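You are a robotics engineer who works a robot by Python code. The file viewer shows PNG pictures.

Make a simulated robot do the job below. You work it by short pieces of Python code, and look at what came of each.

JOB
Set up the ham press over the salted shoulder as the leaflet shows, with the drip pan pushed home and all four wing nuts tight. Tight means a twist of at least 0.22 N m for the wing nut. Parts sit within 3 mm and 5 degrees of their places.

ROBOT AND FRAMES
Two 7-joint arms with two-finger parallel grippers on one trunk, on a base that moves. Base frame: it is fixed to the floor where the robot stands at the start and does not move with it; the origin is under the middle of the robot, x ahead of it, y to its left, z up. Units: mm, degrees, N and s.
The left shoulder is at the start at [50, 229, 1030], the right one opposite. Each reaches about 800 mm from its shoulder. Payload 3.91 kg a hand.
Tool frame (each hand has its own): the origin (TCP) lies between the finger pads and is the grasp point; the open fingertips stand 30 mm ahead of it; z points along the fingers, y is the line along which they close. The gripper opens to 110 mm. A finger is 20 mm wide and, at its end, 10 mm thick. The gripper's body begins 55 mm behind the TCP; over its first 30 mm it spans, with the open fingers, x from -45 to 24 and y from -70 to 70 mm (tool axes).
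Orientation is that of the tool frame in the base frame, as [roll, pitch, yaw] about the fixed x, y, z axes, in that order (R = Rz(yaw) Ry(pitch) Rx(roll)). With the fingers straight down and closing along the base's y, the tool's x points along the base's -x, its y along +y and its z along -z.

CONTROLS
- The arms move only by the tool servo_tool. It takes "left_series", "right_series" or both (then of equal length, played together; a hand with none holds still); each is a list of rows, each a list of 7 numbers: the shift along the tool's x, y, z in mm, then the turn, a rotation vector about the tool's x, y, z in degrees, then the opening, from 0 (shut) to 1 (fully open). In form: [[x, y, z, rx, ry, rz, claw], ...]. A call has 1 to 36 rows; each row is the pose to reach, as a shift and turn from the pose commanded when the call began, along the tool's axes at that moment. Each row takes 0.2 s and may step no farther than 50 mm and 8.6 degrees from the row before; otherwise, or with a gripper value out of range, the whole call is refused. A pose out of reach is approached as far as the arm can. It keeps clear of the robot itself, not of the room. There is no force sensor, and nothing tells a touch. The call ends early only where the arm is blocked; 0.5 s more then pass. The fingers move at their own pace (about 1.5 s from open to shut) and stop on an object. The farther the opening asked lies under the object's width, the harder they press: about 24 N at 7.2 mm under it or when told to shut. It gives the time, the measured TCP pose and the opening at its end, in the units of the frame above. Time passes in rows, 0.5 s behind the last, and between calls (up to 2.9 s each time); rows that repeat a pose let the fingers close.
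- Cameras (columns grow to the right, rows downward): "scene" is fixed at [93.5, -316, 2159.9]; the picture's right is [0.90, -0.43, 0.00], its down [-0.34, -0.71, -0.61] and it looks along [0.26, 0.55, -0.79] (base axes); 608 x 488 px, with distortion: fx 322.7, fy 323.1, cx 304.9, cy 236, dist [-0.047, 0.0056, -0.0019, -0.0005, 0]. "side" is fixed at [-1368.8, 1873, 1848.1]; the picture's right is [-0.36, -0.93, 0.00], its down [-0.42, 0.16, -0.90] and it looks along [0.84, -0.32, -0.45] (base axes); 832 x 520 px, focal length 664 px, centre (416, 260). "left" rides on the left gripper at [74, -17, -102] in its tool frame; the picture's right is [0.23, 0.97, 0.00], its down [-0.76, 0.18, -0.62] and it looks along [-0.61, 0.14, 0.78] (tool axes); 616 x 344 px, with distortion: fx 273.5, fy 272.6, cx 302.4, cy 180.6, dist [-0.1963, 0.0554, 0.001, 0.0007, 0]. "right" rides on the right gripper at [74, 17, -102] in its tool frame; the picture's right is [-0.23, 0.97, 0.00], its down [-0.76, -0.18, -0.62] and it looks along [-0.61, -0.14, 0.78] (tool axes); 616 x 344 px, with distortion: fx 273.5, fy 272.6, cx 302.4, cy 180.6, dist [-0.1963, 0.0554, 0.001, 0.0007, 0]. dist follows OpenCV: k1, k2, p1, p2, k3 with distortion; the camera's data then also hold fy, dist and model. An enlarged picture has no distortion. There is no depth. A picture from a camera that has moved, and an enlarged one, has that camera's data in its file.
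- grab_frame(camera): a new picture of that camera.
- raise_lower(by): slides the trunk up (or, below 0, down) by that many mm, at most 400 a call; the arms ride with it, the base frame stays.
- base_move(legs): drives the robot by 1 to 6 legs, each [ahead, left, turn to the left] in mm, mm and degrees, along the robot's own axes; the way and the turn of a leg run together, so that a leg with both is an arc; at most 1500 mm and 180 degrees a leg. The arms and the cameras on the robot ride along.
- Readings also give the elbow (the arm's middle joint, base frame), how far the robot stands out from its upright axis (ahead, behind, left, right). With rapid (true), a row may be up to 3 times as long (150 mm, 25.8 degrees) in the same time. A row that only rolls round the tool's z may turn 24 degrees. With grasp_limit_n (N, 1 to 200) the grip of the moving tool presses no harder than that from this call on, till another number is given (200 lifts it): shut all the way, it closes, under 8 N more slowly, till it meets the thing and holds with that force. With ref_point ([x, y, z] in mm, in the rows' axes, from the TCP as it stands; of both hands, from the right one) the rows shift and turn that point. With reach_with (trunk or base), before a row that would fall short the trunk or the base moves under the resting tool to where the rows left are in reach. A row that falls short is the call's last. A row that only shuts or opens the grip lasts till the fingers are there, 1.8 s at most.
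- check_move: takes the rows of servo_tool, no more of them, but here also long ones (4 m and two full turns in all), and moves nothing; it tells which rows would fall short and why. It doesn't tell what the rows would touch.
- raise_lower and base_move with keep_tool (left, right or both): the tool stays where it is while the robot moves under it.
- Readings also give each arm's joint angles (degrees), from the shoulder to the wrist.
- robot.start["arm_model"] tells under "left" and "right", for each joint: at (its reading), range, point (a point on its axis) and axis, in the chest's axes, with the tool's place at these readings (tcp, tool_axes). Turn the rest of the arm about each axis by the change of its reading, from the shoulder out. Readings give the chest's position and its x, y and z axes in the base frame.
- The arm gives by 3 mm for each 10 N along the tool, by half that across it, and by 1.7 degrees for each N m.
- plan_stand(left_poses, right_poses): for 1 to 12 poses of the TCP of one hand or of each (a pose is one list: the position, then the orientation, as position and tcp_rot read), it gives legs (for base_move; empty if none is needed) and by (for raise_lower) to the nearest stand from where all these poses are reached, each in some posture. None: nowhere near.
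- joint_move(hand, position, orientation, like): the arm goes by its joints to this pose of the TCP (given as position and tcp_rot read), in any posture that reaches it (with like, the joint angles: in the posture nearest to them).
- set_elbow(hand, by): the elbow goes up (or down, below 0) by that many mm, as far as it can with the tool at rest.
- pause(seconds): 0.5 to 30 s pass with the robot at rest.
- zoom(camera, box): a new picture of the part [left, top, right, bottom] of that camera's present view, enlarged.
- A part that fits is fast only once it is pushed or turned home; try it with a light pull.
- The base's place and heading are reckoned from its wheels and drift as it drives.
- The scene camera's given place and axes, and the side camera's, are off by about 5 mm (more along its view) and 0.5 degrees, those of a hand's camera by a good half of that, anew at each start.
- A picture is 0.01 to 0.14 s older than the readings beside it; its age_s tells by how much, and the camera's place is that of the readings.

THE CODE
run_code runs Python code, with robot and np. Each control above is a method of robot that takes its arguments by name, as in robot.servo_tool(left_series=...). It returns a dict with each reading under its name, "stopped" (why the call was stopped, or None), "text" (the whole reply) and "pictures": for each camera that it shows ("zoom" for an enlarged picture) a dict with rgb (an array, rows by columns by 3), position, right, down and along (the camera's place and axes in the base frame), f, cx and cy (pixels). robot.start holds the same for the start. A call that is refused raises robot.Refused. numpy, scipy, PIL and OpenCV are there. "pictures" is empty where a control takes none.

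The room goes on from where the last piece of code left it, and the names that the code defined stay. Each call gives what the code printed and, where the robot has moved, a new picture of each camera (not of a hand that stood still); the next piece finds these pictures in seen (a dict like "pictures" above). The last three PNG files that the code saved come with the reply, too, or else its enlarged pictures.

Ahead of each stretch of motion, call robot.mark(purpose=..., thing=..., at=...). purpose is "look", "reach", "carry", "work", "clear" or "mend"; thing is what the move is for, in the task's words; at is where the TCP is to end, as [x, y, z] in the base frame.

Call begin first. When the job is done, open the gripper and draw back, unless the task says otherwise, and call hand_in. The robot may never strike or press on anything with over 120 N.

Request:
begin()

```text
The code runs in /workdir/runs/start0.
clock: 0.0
left_position: [425.5, 267.8, 1136.5]
left_tcp_rot: [179.9, 0.0, 180.0]
left_grip_width: 109.7
left_joint angles: [-23.5, 143.3, 44.2, 83.9, 137.0, -100.0, 29.9]
left_elbow: [165.9, 404.0, 1263.4]
right_position: [349.6, -46.4, 1188.1]
right_tcp_rot: [-180.0, 0.0, -180.0]
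right_grip_width: 110.1
right_joint angles: [132.8, 17.0, -80.6, 79.9, -49.8, 115.2, -104.1]
right_elbow: [267.3, -299.4, 1237.4]
trunk travel left (down, up): [-250.0, 253.0]
robot x, y, heading: [0.6, -0.7, -0.1]
stands out: [473.0, 295.0, 478.0, 366.0]
chest position: [-1.0, -1.2, 1030.4]
chest axes: [[1.0, 0.0, 0.0], [0.0, 1.0, 0.0], [0.0, 0.0, 1.0]]
at 0 s; pictures: scene, right, left, side
```

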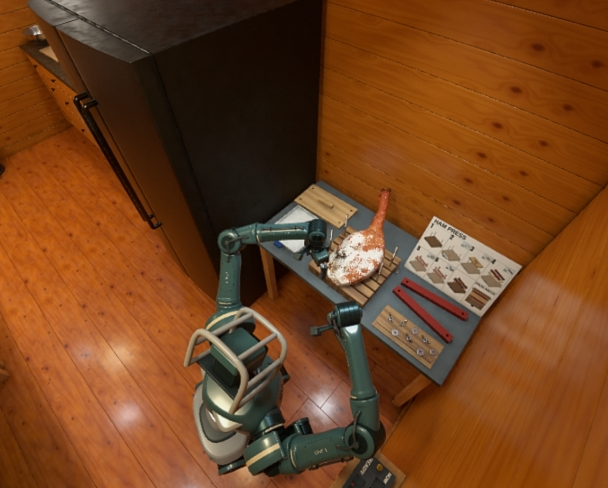

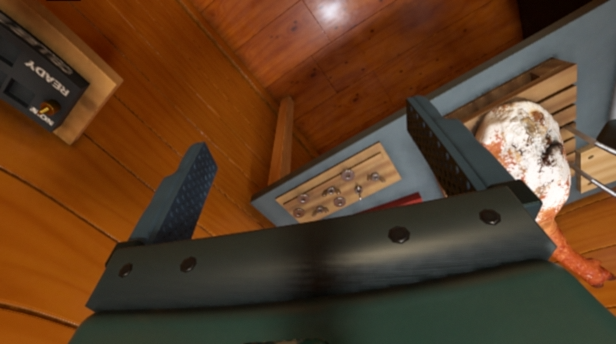

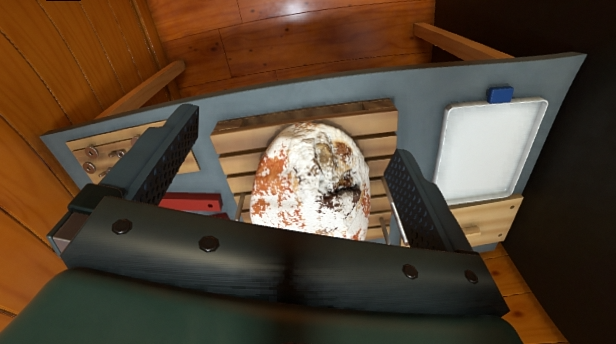

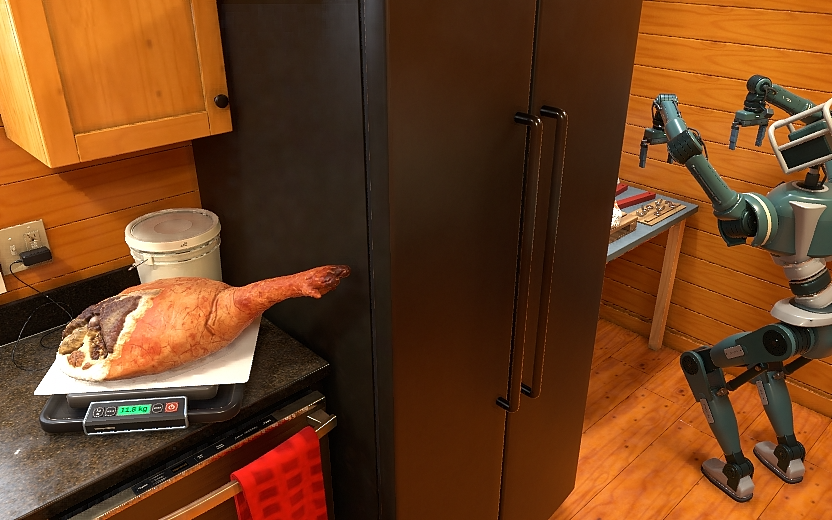

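```python
from PIL import Image
import json
print(robot.start.keys())
print(robot.start['arm_model'])
def save(p,name,scale=1):
    im=Image.fromarray(np.array(p['rgb']).astype(np.uint8))
    if scale!=1: im=im.resize((int(im.width*scale),int(im.height*scale)),Image.LANCZOS)
    im.save(name)
z1=robot.zoom(camera='scene',box=[400,205,530,325]); p=z1['pictures']['zoom']; print({k:v for k,v in p.items() if k!='rgb'},p['rgb'].shape); save(p,'z1.png')
z2=robot.zoom(camera='scene',box=[360,265,480,385]); save(z2['pictures']['zoom'],'z2.png')
z3=robot.zoom(camera='scene',box=[265,170,415,315]); save(z3['pictures']['zoom'],'z3.png')
```

```text
dict_keys(['stopped', 'text', 'clock', 'left_position', 'left_tcp_rot', 'left_grip_width', 'left_joint angles', 'left_elbow', 'right_position', 'right_tcp_rot', 'right_grip_width', 'right_joint angles', 'right_elbow', 'trunk travel left (down, up)', 'robot x, y, heading', 'stands out', 'chest position', 'chest axes', 'pictures', 'arm_model'])
{'left': {'at': [-23.52, 143.3, 44.15, 83.89, 137.03, -99.96, 29.95], 'range': [[-66.0, 170.0], [-23.0, 147.0], [-147.0, 147.0], [2.0, 144.0], [-164.0, 164.0], [-115.0, 115.0], [-172.0, 172.0]], 'point': [[50.0, 164.6, 0.0], [50.0, 229.0, 0.0], [79.8, 284.6, 68.4], [165.7, 403.1, 229.8], [252.2, 369.0, 260.8], [426.3, 268.7, 296.1], [426.3, 268.7, 241.1]], 'axis': [[0.0, -1.0, 0.0], [0.9169, 0.0, -0.3991], [-0.32, -0.5977, -0.7351], [0.4676, 0.5752, -0.6712], [-0.8534, 0.4917, -0.1731], [-0.4992, -0.8665, -0.0002], [-0.0002, -0.0001, 1.0]], 'slides': [False, False, False, False, False, False, False], 'tcp': [426.3, 268.7, 106.1], 'tool_axes': [[-1.0, 0.0, -0.0002], [0.0, 1.0, 0.0001], [0.0002, 0.0001, -1.0]]}, 'right': {'at': [132.83, 17.05, -80.55, 79.92, -49.76, 115.16, -104.13], 'range': [[-66.0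, 170.0], [-23.0, 147.0], [-147.0, 147.0], [2.0, 144.0], [-164.0, 164.0], [-115.0, 115.0], [-172.0, 172.0]], 'point': [[50.0, -164.6, 0.0], [50.0, -229.0, 0.0], [115.2, -256.3, 60.4], [269.4, -301.0, 207.8], [304.1, -225.9, 260.4], [349.3, -46.9, 347.2], [349.3, -46.9, 292.2]], 'axis': [[0.0, -1.0, 0.0], [0.6798, 0.0, -0.7334], [0.7012, -0.2932, 0.6499], [-0.7059, -0.1569, 0.6907], [0.2217, 0.8773, 0.4258], [-0.9695, 0.2449, 0.0001], [0.0001, 0.0007, -1.0]], 'slides': [False, False, False, False, False, False, False], 'tcp': [349.3, -46.8, 157.2], 'tool_axes': [[-1.0, 0.0008, -0.0001], [0.0008, 1.0, 0.0007], [0.0001, 0.0007, -1.0]]}}
{'position': array([  93.5, -316. , 2159.9]), 'right': array([ 0.9029, -0.4299,  0.    ]), 'down': array([-0.3395, -0.7129, -0.6136]), 'along': array([ 0.2638,  0.554 , -0.7896]), 'f': 1274.6, 'cx': -342.3, 'cy': 123.7, 'age_s': 0.102} (486, 608, 3)
at 0 s; pictures: z1.png, z2.png, z3.png
```

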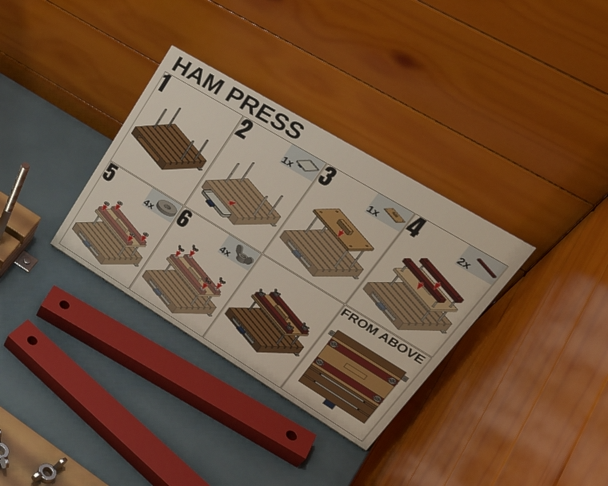

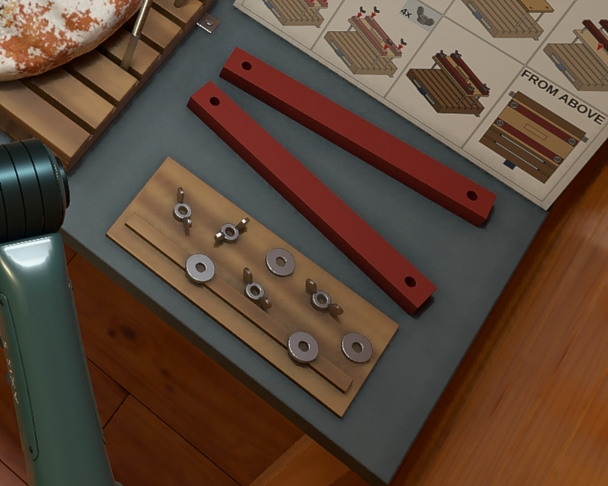

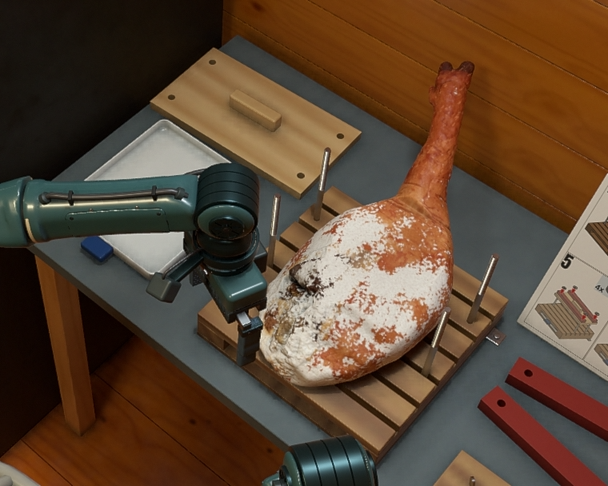

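```python
def Z(cam,box,name,scale=2):
    z=robot.zoom(camera=cam,box=box); p=z['pictures']['zoom']; save(p,name,scale); return p
Z('scene',[415,215,480,270],'z1.png');
Z('scene',[455,240,525,300],'z2.png');
Z('scene',[403,245,473,305],'z3.png');
```

```text
at 0 s; pictures: z1.png, z2.png, z3.png
```

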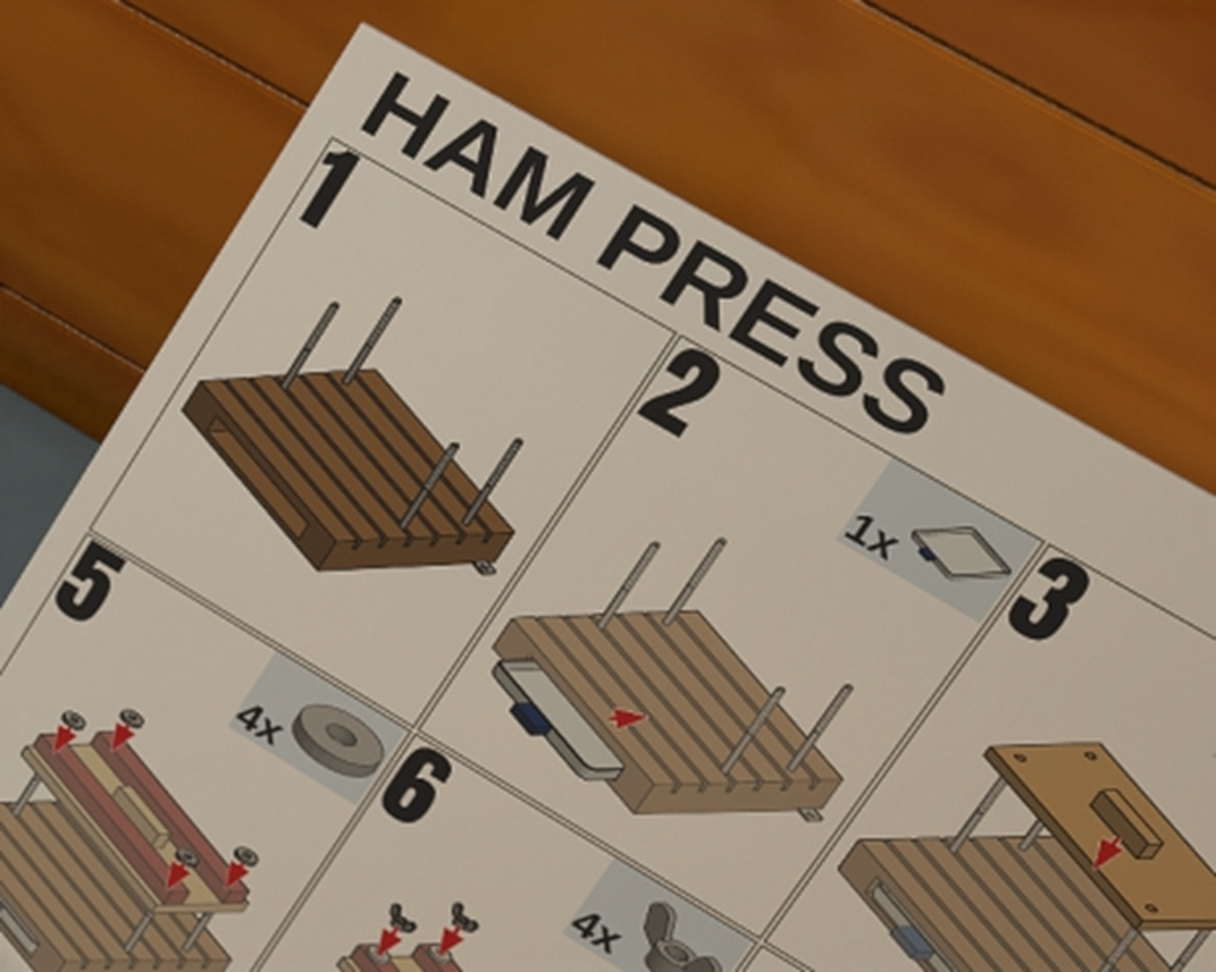

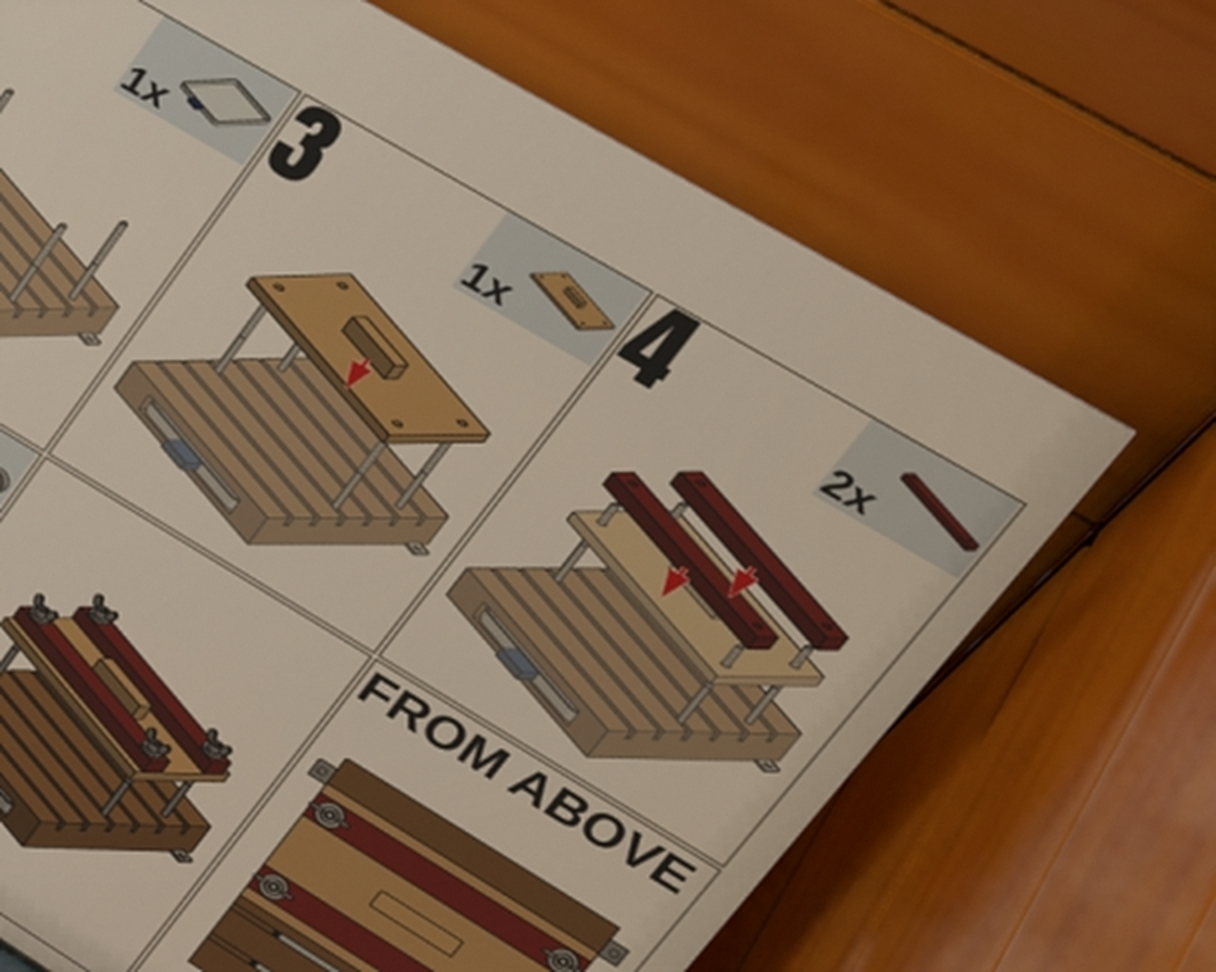

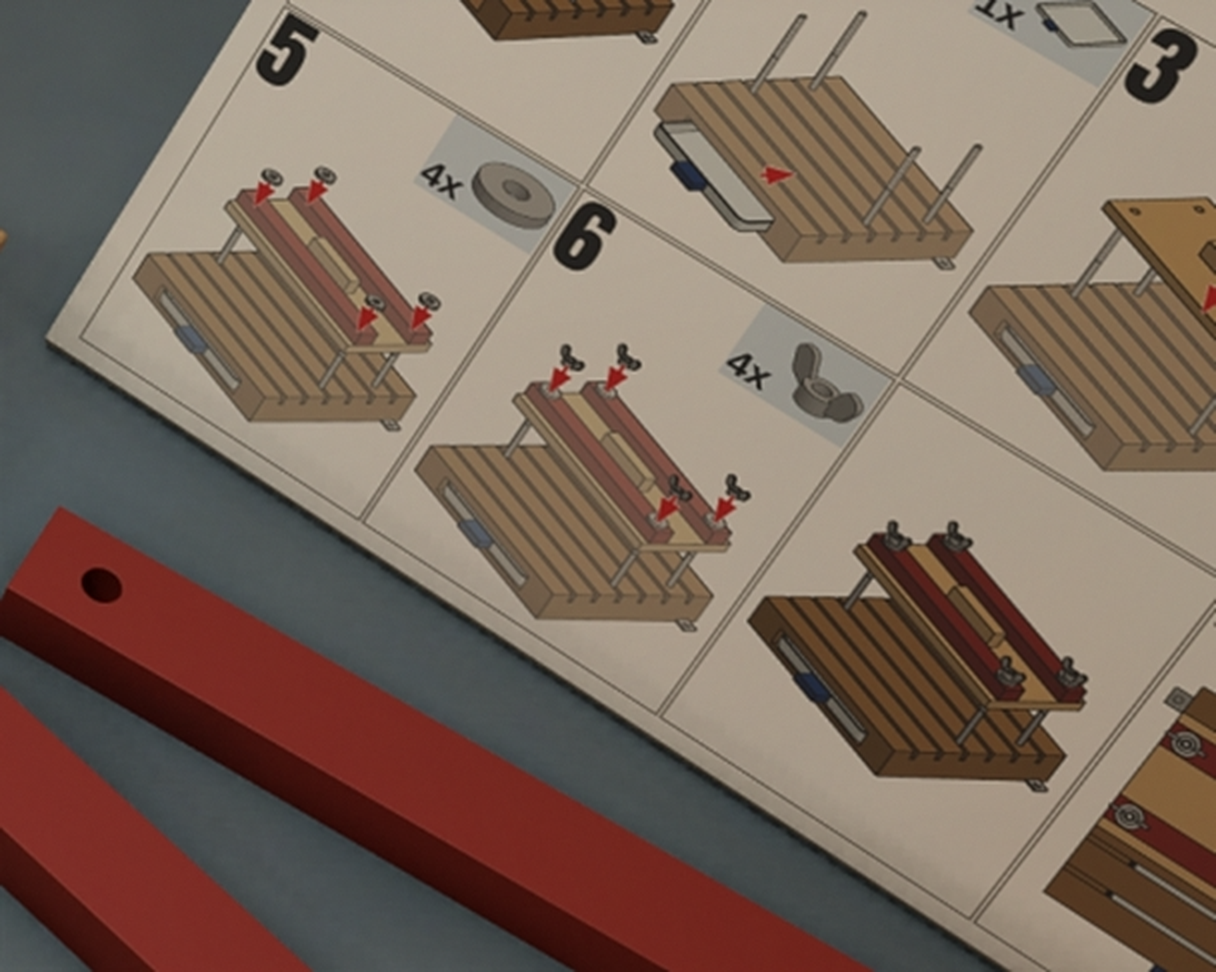

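```python
import cv2
from scipy.spatial.transform import Rotation as Rot
S0=robot.start['pictures']
for k,p in S0.items(): print(k,{a:(np.round(b,4) if isinstance(b,np.ndarray) else b) for a,b in p.items() if a!='rgb'})
L1=Z('left',[400,40,600,260],'z1.png')
L2=Z('left',[200,70,420,260],'z2.png')
L3=Z('left',[30,80,250,240],'z3.png')
for p in (L1,L2,L3): print({a:(np.round(b,4) if isinstance(b,np.ndarray) else b) for a,b in p.items() if a!='rgb'},p['rgb'].shape)
```

```text
scene {'position': array([  93.5, -316. , 2159.9]), 'right': array([ 0.9029, -0.4299,  0.    ]), 'down': array([-0.3395, -0.7129, -0.6136]), 'along': array([ 0.2638,  0.554 , -0.7896]), 'f': 322.7, 'cx': 304.9, 'cy': 236.0, 'fy': 323.1, 'dist': array([-0.047 ,  0.0056, -0.0019, -0.0005,  0.    ]), 'model': 'radial', 'age_s': 0.102}
right {'position': array([ 274.8,  -30. , 1289.9]), 'right': array([0.2281, 0.9737, 0.0013]), 'down': array([ 0.7609, -0.1791,  0.6236]), 'along': array([ 0.6073, -0.1412, -0.7817]), 'f': 273.5, 'cx': 302.4, 'cy': 180.6, 'fy': 272.6, 'dist': array([-0.1963,  0.0554,  0.001 ,  0.0007,  0.    ]), 'model': 'radial', 'age_s': 0.055}
left {'position': array([ 352. ,  250.7, 1237.8]), 'right': array([-0.2269,  0.9739,  0.001 ]), 'down': array([0.7628, 0.1771, 0.6219]), 'along': array([ 0.6056,  0.1419, -0.7831]), 'f': 273.5, 'cx': 302.4, 'cy': 180.6, 'fy': 272.6, 'dist': array([-0.1963,  0.0554,  0.001 ,  0.0007,  0.    ]), 'model': 'radial', 'age_s': 0.034}
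side {'position': array([-1368.8,  1873. ,  1848.1]), 'right': array([-0.3576, -0.9339,  0.    ]), 'down': array([-0.4155,  0.1591, -0.8955]), 'along': array([ 0.8363, -0.3203, -0.445 ]), 'f': 663.5, 'cx': 416.0, 'cy': 260.0, 'age_s': 0.076}
{'position': array([ 352. ,  250.7, 1237.8]), 'right': array([-0.2269,  0.9739,  0.001 ]), 'down': array([0.7628, 0.1771, 0.6219]), 'along': array([ 0.6056,  0.1419, -0.7831]), 'f': 356.8, 'cx': 104.9, 'cy': 221.8, 'age_s': 0.034} (346, 616, 3)
{'position': array([ 352. ,  250.7, 1237.8]), 'right': array([-0.2269,  0.9739,  0.001 ]), 'down': array([0.7628, 0.1771, 0.6219]), 'along': array([ 0.6056,  0.1419, -0.7831]), 'f': 465.7, 'cx': 293.3, 'cy': 203.5, 'age_s': 0.034} (346, 616, 3)
{'position': array([ 352. ,  250.7, 1237.8]), 'right': array([-0.2269,  0.9739,  0.001 ]), 'down': array([0.7628, 0.1771, 0.6219]), 'along': array([ 0.6056,  0.1419, -0.7831]), 'f': 487.4, 'cx': 649.8, 'cy': 219.1, 'age_s': 0.034} (346, 616, 3)
at 0 s; pictures: z1.png, z2.png, z3.png
```

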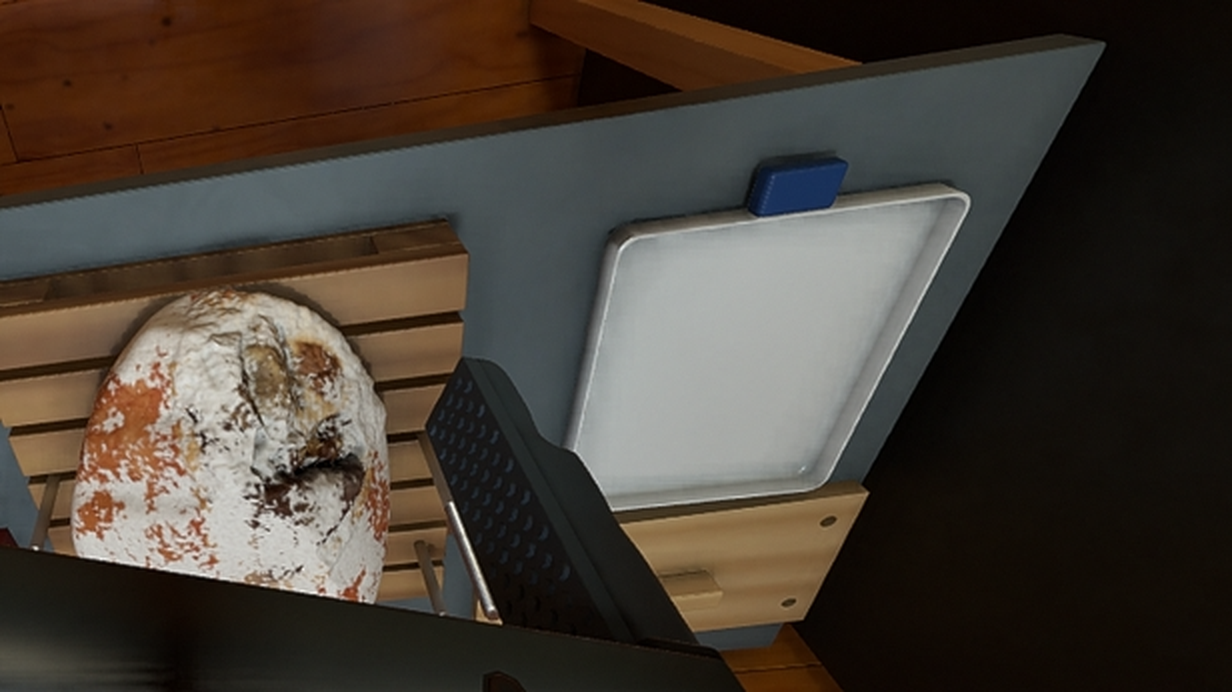

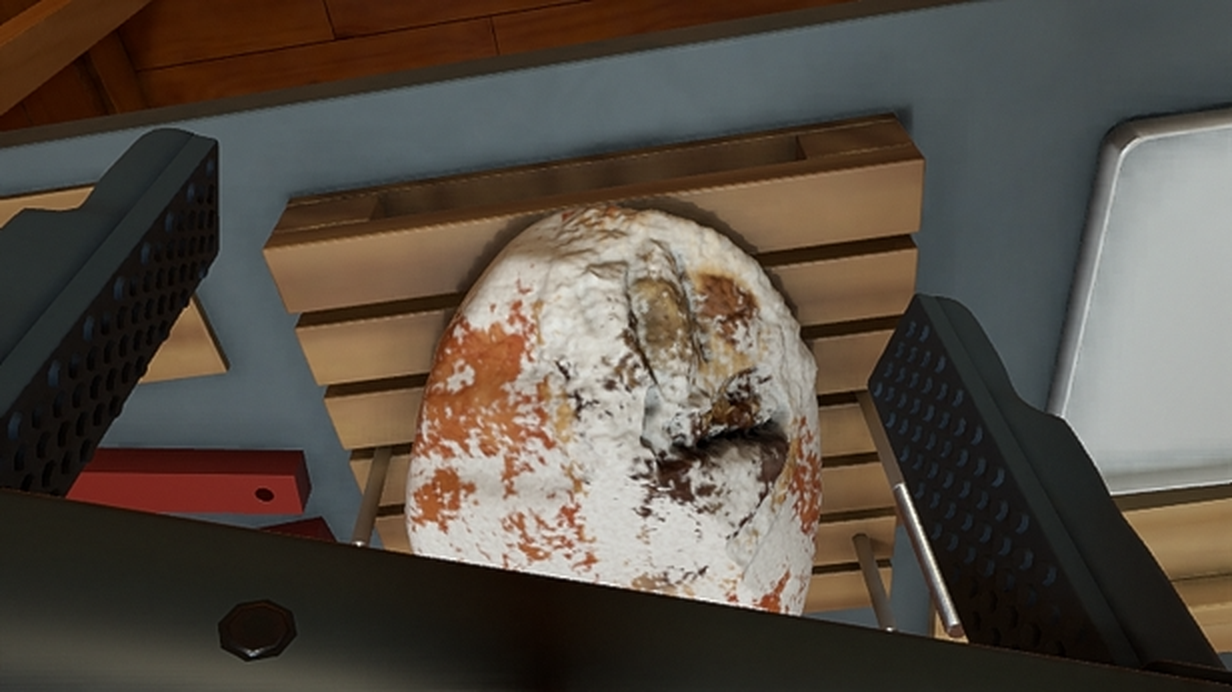

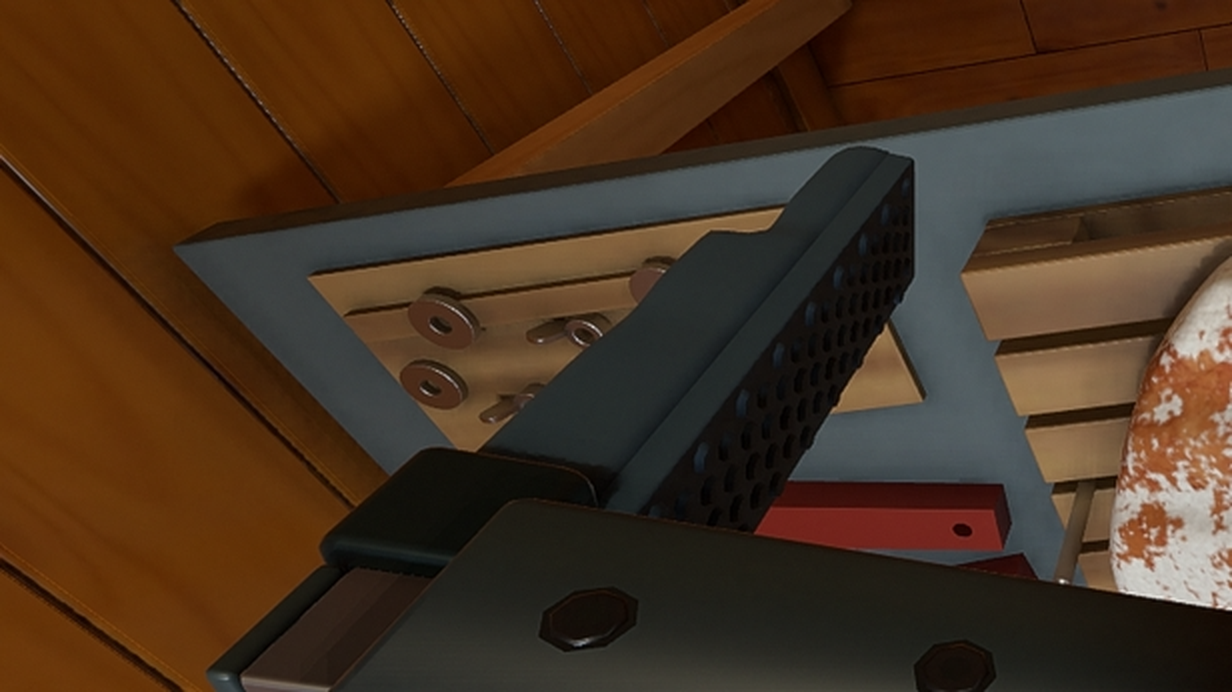

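```python
C1=Z('scene',[268,178,358,258],'z1.png')
C2=Z('scene',[315,225,415,310],'z2.png')
C3=Z('scene',[365,295,455,378],'z3.png')
for p in (C1,C2,C3): print({a:(np.round(b,4) if isinstance(b,np.ndarray) else b) for a,b in p.items() if a!='rgb'},p['rgb'].shape)
```

```text
{'position': array([  93.5, -316. , 2159.9]), 'right': array([ 0.9029, -0.4299,  0.    ]), 'down': array([-0.3395, -0.7129, -0.6136]), 'along': array([ 0.2638,  0.554 , -0.7896]), 'f': 1960.1, 'cx': 254.3, 'cy': 352.5, 'age_s': 0.102} (486, 608, 3)
{'position': array([  93.5, -316. , 2159.9]), 'right': array([ 0.9029, -0.4299,  0.    ]), 'down': array([-0.3395, -0.7129, -0.6136]), 'along': array([ 0.2638,  0.554 , -0.7896]), 'f': 1832.1, 'cx': -40.3, 'cy': 62.5, 'age_s': 0.102} (486, 608, 3)
{'position': array([  93.5, -316. , 2159.9]), 'right': array([ 0.9029, -0.4299,  0.    ]), 'down': array([-0.3395, -0.7129, -0.6136]), 'along': array([ 0.2638,  0.554 , -0.7896]), 'f': 1826.3, 'cx': -300.7, 'cy': -335.3, 'age_s': 0.102} (486, 608, 3)
at 0 s; pictures: z1.png, z2.png, z3.png
```

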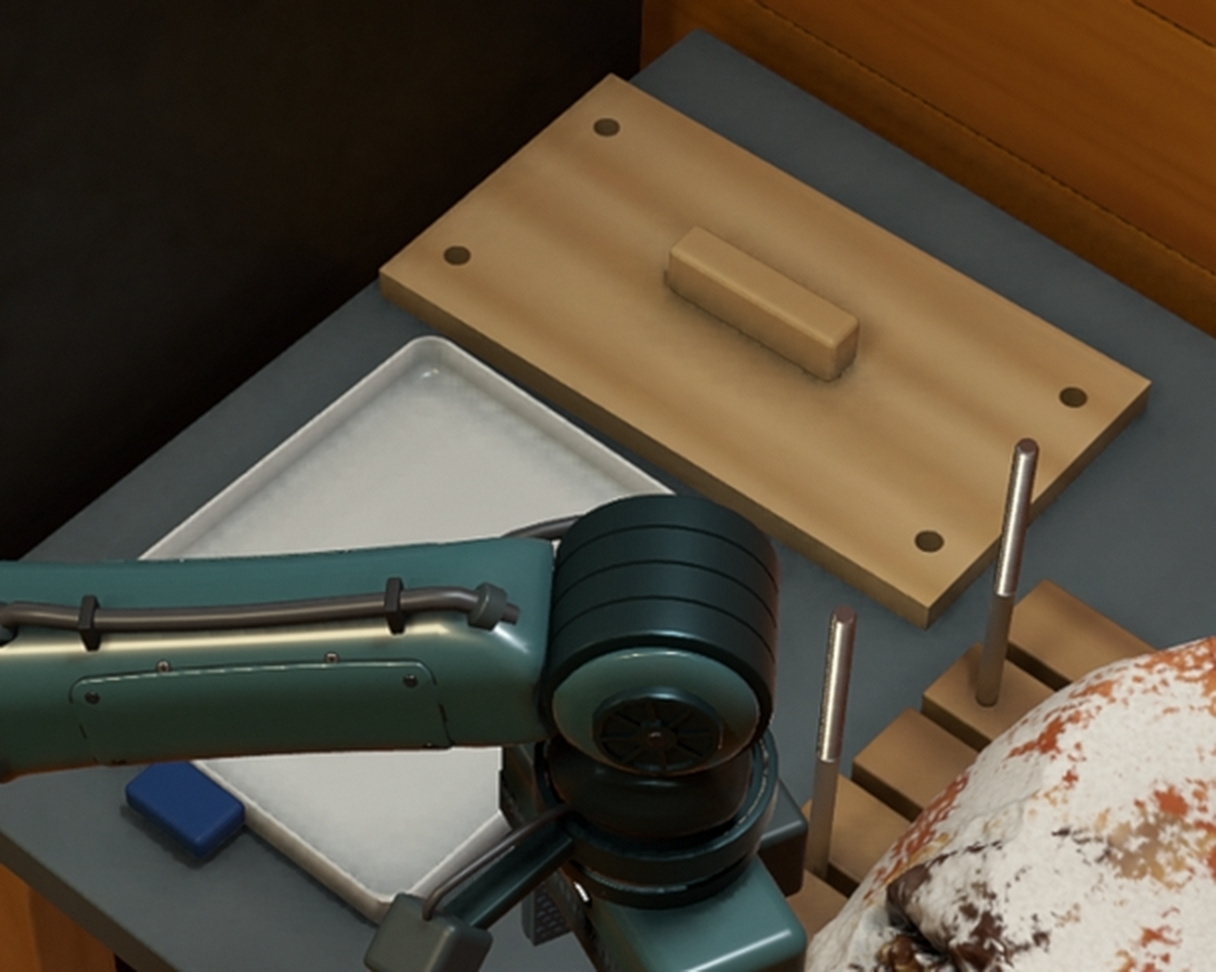

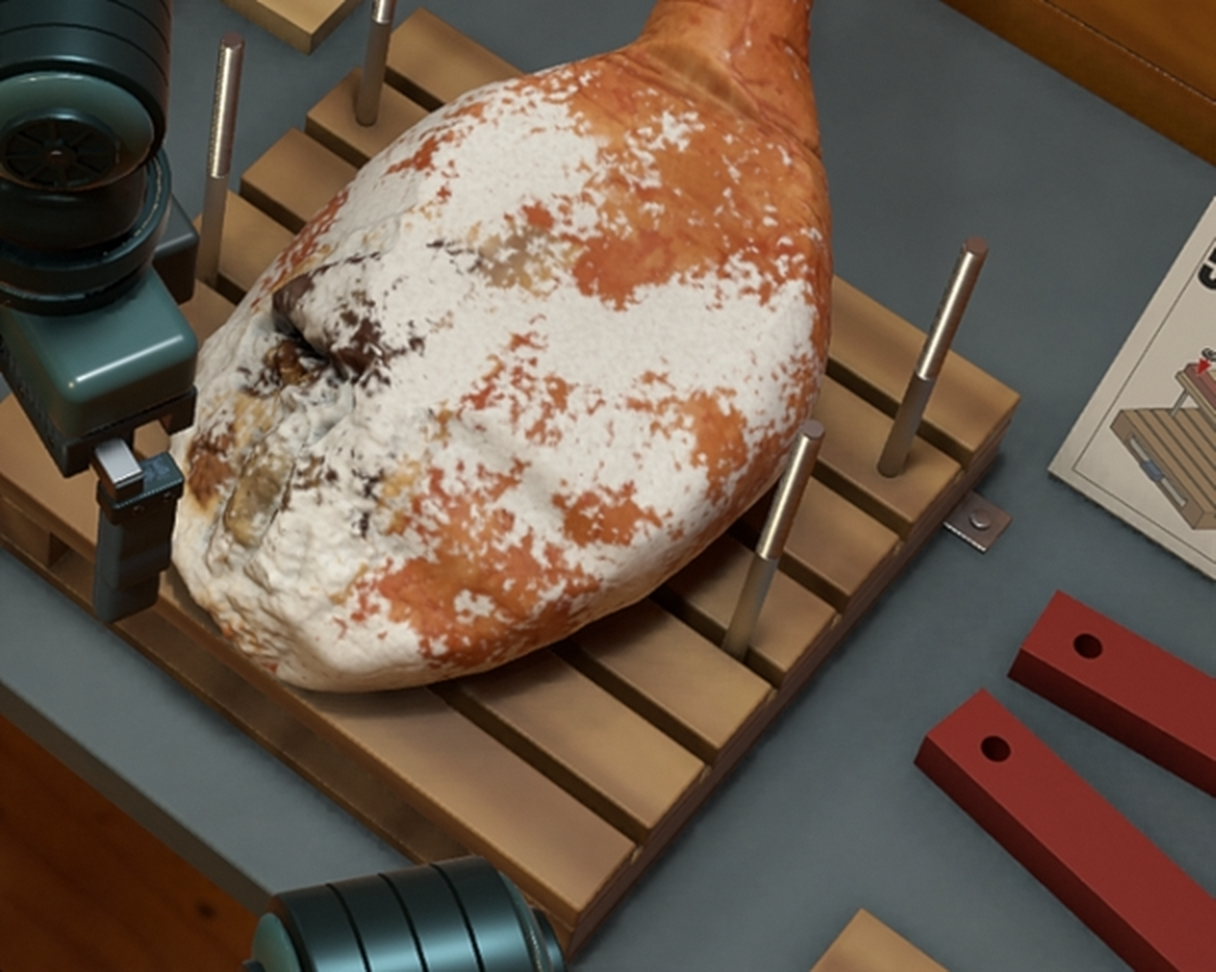

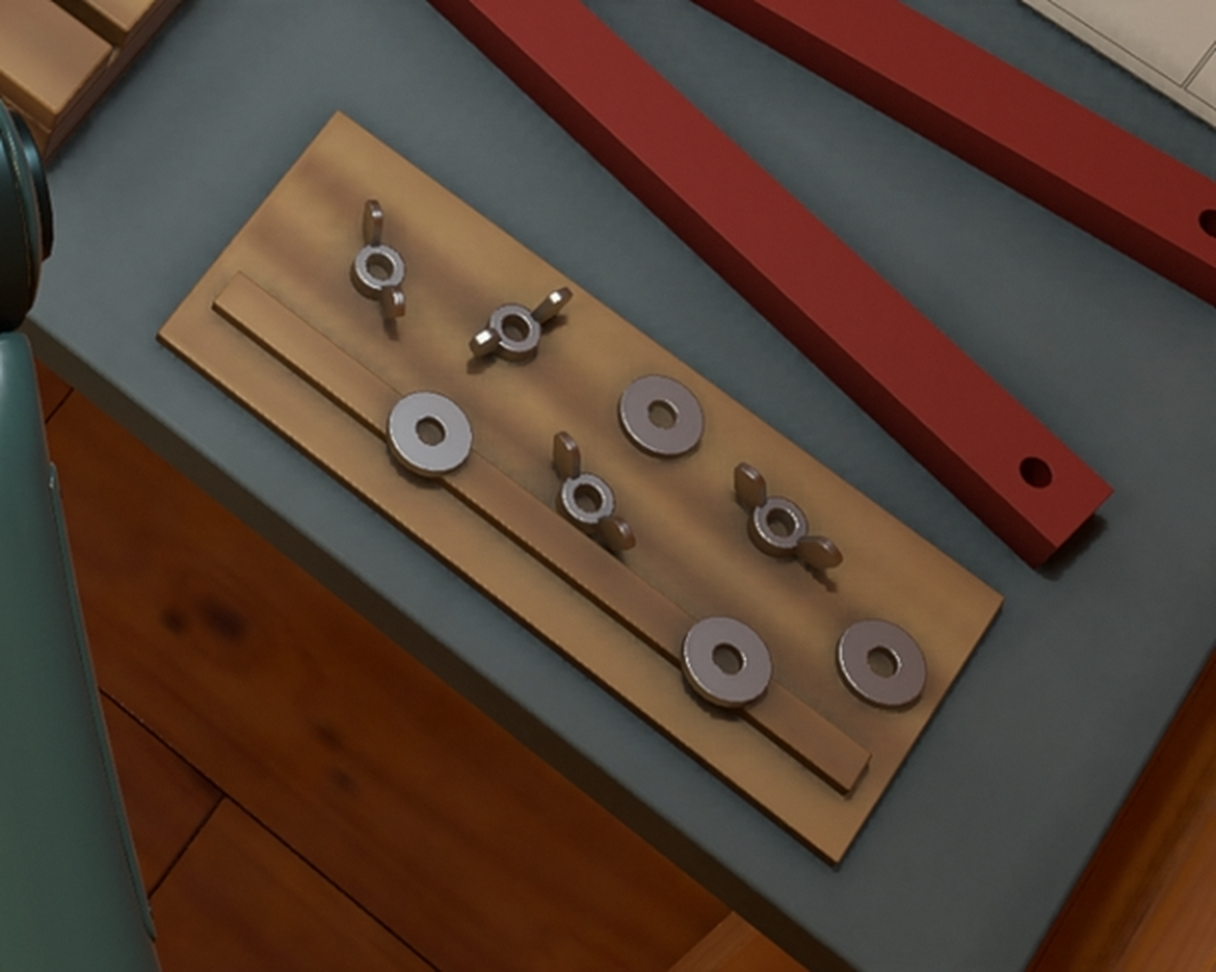

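```python
R1=Z('right',[245,115,425,235],'z1.png')
R2=Z('right',[430,40,616,220],'z2.png')
D1=Z('side',[590,160,710,270],'z3.png')
for p in (R1,R2,D1): print({a:(np.round(b,4) if isinstance(b,np.ndarray) else b) for a,b in p.items() if a!='rgb'},p['rgb'].shape)
```

```text
{'position': array([ 274.8,  -30. , 1289.9]), 'right': array([0.2281, 0.9737, 0.0013]), 'down': array([ 0.7609, -0.1791,  0.6236]), 'along': array([ 0.6073, -0.1412, -0.7817]), 'f': 747.9, 'cx': 211.4, 'cy': 189.9, 'age_s': 0.055} (346, 616, 3)
{'position': array([ 274.8,  -30. , 1289.9]), 'right': array([0.2281, 0.9737, 0.0013]), 'down': array([ 0.7609, -0.1791,  0.6236]), 'along': array([ 0.6073, -0.1412, -0.7817]), 'f': 439.1, 'cx': -12.9, 'cy': 270.9, 'age_s': 0.055} (346, 616, 3)
{'position': array([-1368.8,  1873. ,  1848.1]), 'right': array([-0.3576, -0.9339,  0.    ]), 'down': array([-0.4155,  0.1591, -0.8955]), 'along': array([ 0.8363, -0.3203, -0.445 ]), 'f': 3136.7, 'cx': -690.2, 'cy': 472.7, 'age_s': 0.076} (520, 832, 3)
at 0 s; pictures: z1.png, z2.png, z3.png
```

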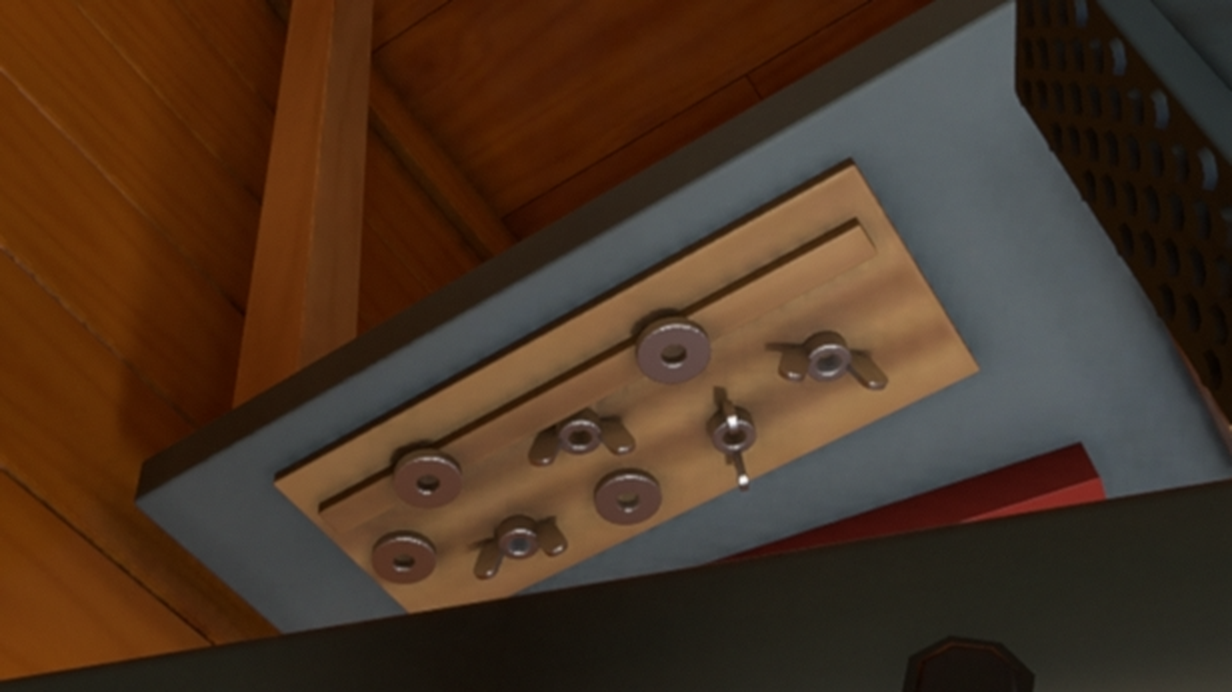

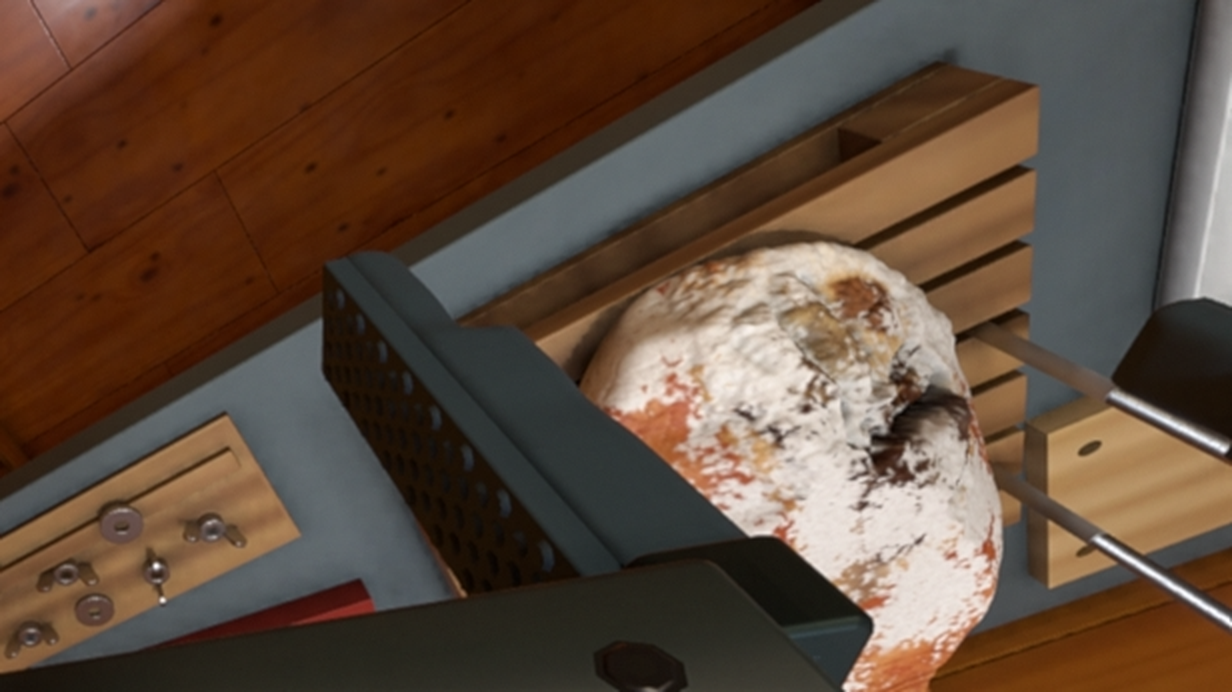

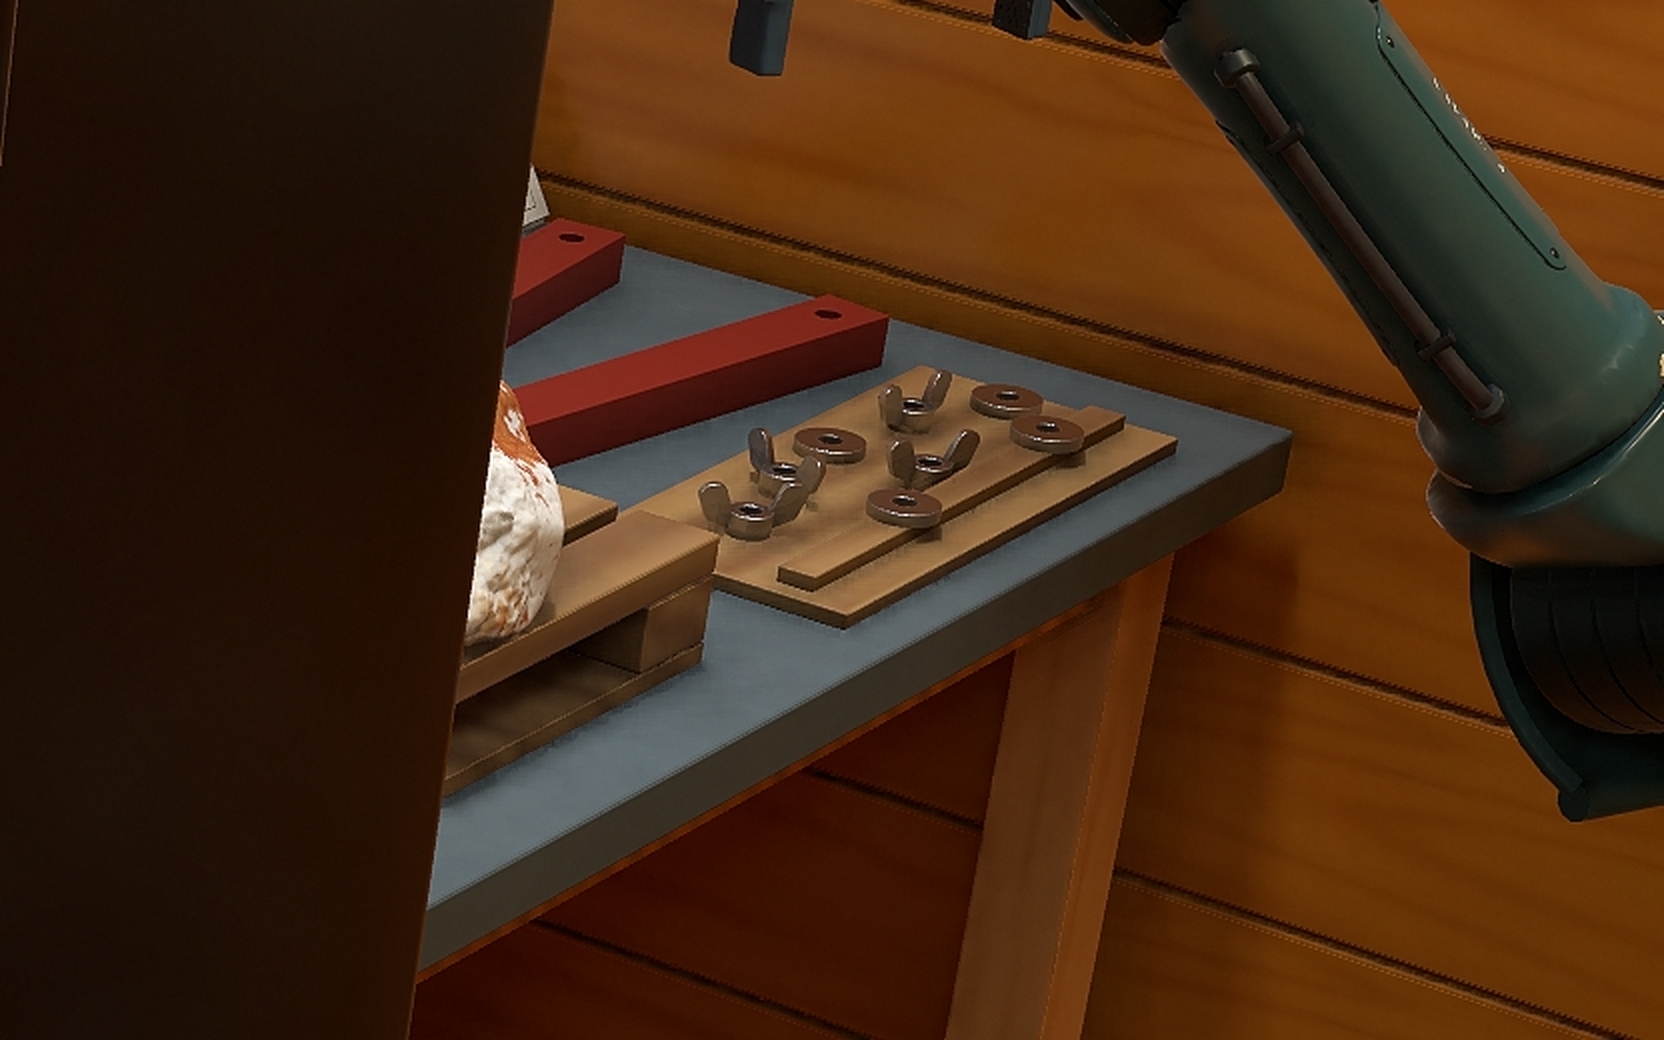

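```python
from scipy.optimize import least_squares
np.set_printoptions(precision=1,suppress=True,linewidth=160)
def camR(p): 
    M=np.array([p['right'],p['down'],p['along']],float).T
    u,s,vt=np.linalg.svd(M); return u@vt
def ray(p,u,v,s=2):
    u/=s; v/=s
    if 'dist' in p and p.get('dist') is not None:
        K=np.array([[p['f'],0,p['cx']],[0,p.get('fy',p['f']),p['cy']],[0,0,1]])
        x,y=cv2.undistortPointsIter(np.array([[[u,v]]],float),K,np.array(p['dist'],float),None,None,(3,50,1e-9))[0,0]
    else: x=(u-p['cx'])/p['f']; y=(v-p['cy'])/p['f']
    d=camR(p)@np.array([x,y,1.]); return np.array(p['position'],float),d/np.linalg.norm(d)
def onz(p,u,v,z,s=2):
    o,d=ray(p,u,v,s); return o+d*(z-o[2])/d[2]
def proj(p,X,s=2):
    X=np.atleast_2d(np.array(X,float)); c=(X-p['position'])@camR(p); x=c[:,0]/c[:,2]; y=c[:,1]/c[:,2]
    if 'dist' in p and p.get('dist') is not None:
        k1,k2,p1,p2,k3=p['dist']; r2=x*x+y*y; k=1+k1*r2+k2*r2*r2+k3*r2**3
        x,y=x*k+2*p1*x*y+p2*(r2+2*x*x), y*k+p1*(r2+2*y*y)+2*p2*x*y
    r=np.c_[x*p['f']+p['cx'],y*p.get('fy',p['f'])+p['cy']]*s
    return r[0] if len(r)==1 else r
def tri(obs):
    A=np.zeros((3,3)); b=np.zeros(3); rs=[]
    for p,u,v in obs:
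        o,d=ray(p,u,v); M=np.eye(3)-np.outer(d,d); A+=M; b+=M@o; rs.append((o,M))
    X=np.linalg.solve(A,b); return X,[round(float(np.linalg.norm(M@(X-o))),1) for o,M in rs]
for p,c in ((C1,'scene'),(C2,'scene'),(C3,'scene'),(L1,'left'),(L2,'left'),(L3,'left'),(R1,'right'),(R2,'right'),(D1,'side')): p['cam']=c
OBS={
'W1':[(C3,430,431),(R1,673,352),(D1,904,501)],
'W2':[(C3,661,413),(R1,628,498),(D1,830,439)],
'W3':[(C3,727,659),(R1,427,482),(D1,1047,428),(L3,441,322)],
'W4':[(C3,882,660),(R1,404,559),(D1,1007,396),(L3,430,385)],
'N1':[(C3,379,267),(R1,829,361),(D1,750,510)],
'N2':[(C3,516,327),(R1,733,434),(D1,783,469)],
'N3':[(C3,588,496),(R1,579,437),(D1,930,463),(L3,587,330)],
'N4':[(C3,779,522),(R1,518,541),(D1,911,405)],
'tabFR':[(R1,137,497),(D1,1294,432),(L3,174,246)],
'trayFR':[(C3,836,860),(R1,275,479),(D1,1177,438),(L3,307,276)],
'trayFL':[(C3,158,335),(R1,853,164),(D1,847,614)],
'trayBL':[(C3,338,111),(R1,979,370),(L3,924,401)],
'baseFRtop':[(C2,579,912),(L2,263,249),(D1,719,540)],
'baseFLtop':[(L2,925,160),(R2,1039,86)],
'bar1L':[(C2,995,748),(L2,264,494),(L3,962,530)],
'bar1R':[(C3,1035,471),(D1,828,314)],
'rodFLtop':[(C1,843,612),(L2,956,632),(L1,493,617)],
'rodFLmid':[(C1,828,760),(L2,900,486),(R2,1112,397)],
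'rodBLmid':[(C1,1005,594),(R2,1096,540)],
'rodBLbot':[(C1,987,700),(L2,861,540)],
'bdFL':[(C1,456,255),(L1,828,520)],
'bdBL':[(C1,606,127),(L1,789,602)],
'bdFR':[(C1,929,541),(R2,1090,448)],
'bdcFL':[(C1,380,268),(L1,868,492)],
'bdcFR':[(C1,929,606),(R2,1047,434)],
'bdcBR':[(C1,1151,382),(R2,1050,588)],
}
for k,o in OBS.items(): print(k,*tri(o))
```

```text
W1 [685.5  -9.2 778.4] [2.5, 5.4, 5.3]
W2 [774.5 -40.7 770.4] [2.5, 5.6, 4.9]
W3 [ 730.7 -130.8  783.2] [2.5, 3.8, 8.8, 7.6]
W4 [ 785.2 -155.3  775.7] [2.9, 4.0, 8.9, 8.6]
N1 [708.4  56.3 774.8] [2.6, 4.8, 4.9]
N2 [742.2  11.6 774.9] [2.4, 5.7, 5.2]
N3 [722.9 -58.5 779. ] [3.5, 3.6, 7.9, 7.6]
N4 [786.5 -96.  774.9] [2.6, 6.1, 5.5]
tabFR [ 729.1 -276.   760.8] [3.5, 8.2, 6.4]
trayFR [ 725.9 -203.4  769.9] [1.9, 4.4, 8.5, 7.4]
trayFL [617.3  73.7 763.9] [2.6, 4.6, 5.1]
trayBL [725.1 116.3 781.3] [3.4, 4.3, 2.1]
baseFRtop [612.2 152.2 817.4] [4.9, 8.4, 6.0]
baseFLtop [485.8 446.  826.2] [5.3, 5.3]
bar1L [803.1 145.3 807.1] [3.7, 2.0, 1.6]
bar1R [ 883.6 -120.5  784.1] [2.0, 2.0]
rodFLtop [ 616.   471.4 1000.6] [10.1, 5.1, 4.9]
rodFLmid [617.8 476.  905.4] [7.3, 6.6, 3.7]
rodBLmid [733.3 537.6 889.1] [2.5, 2.5]
rodBLbot [711.2 507.7 855.8] [5.9, 5.9]
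bdFL [667.7 923.6 763.3] [11.6, 11.6]
bdBL [768.3 959.  775.2] [12.4, 12.4]
bdFR [780.9 665.8 762.8] [2.5, 2.5]
bdcFL [632.9 939.1 757. ] [11.2, 11.2]
bdcFR [762.9 633.2 760.3] [2.5, 2.5]
bdcBR [926.4 706.8 763.2] [2.8, 2.8]
at 0 s; pictures: none, as the robot has not moved
```

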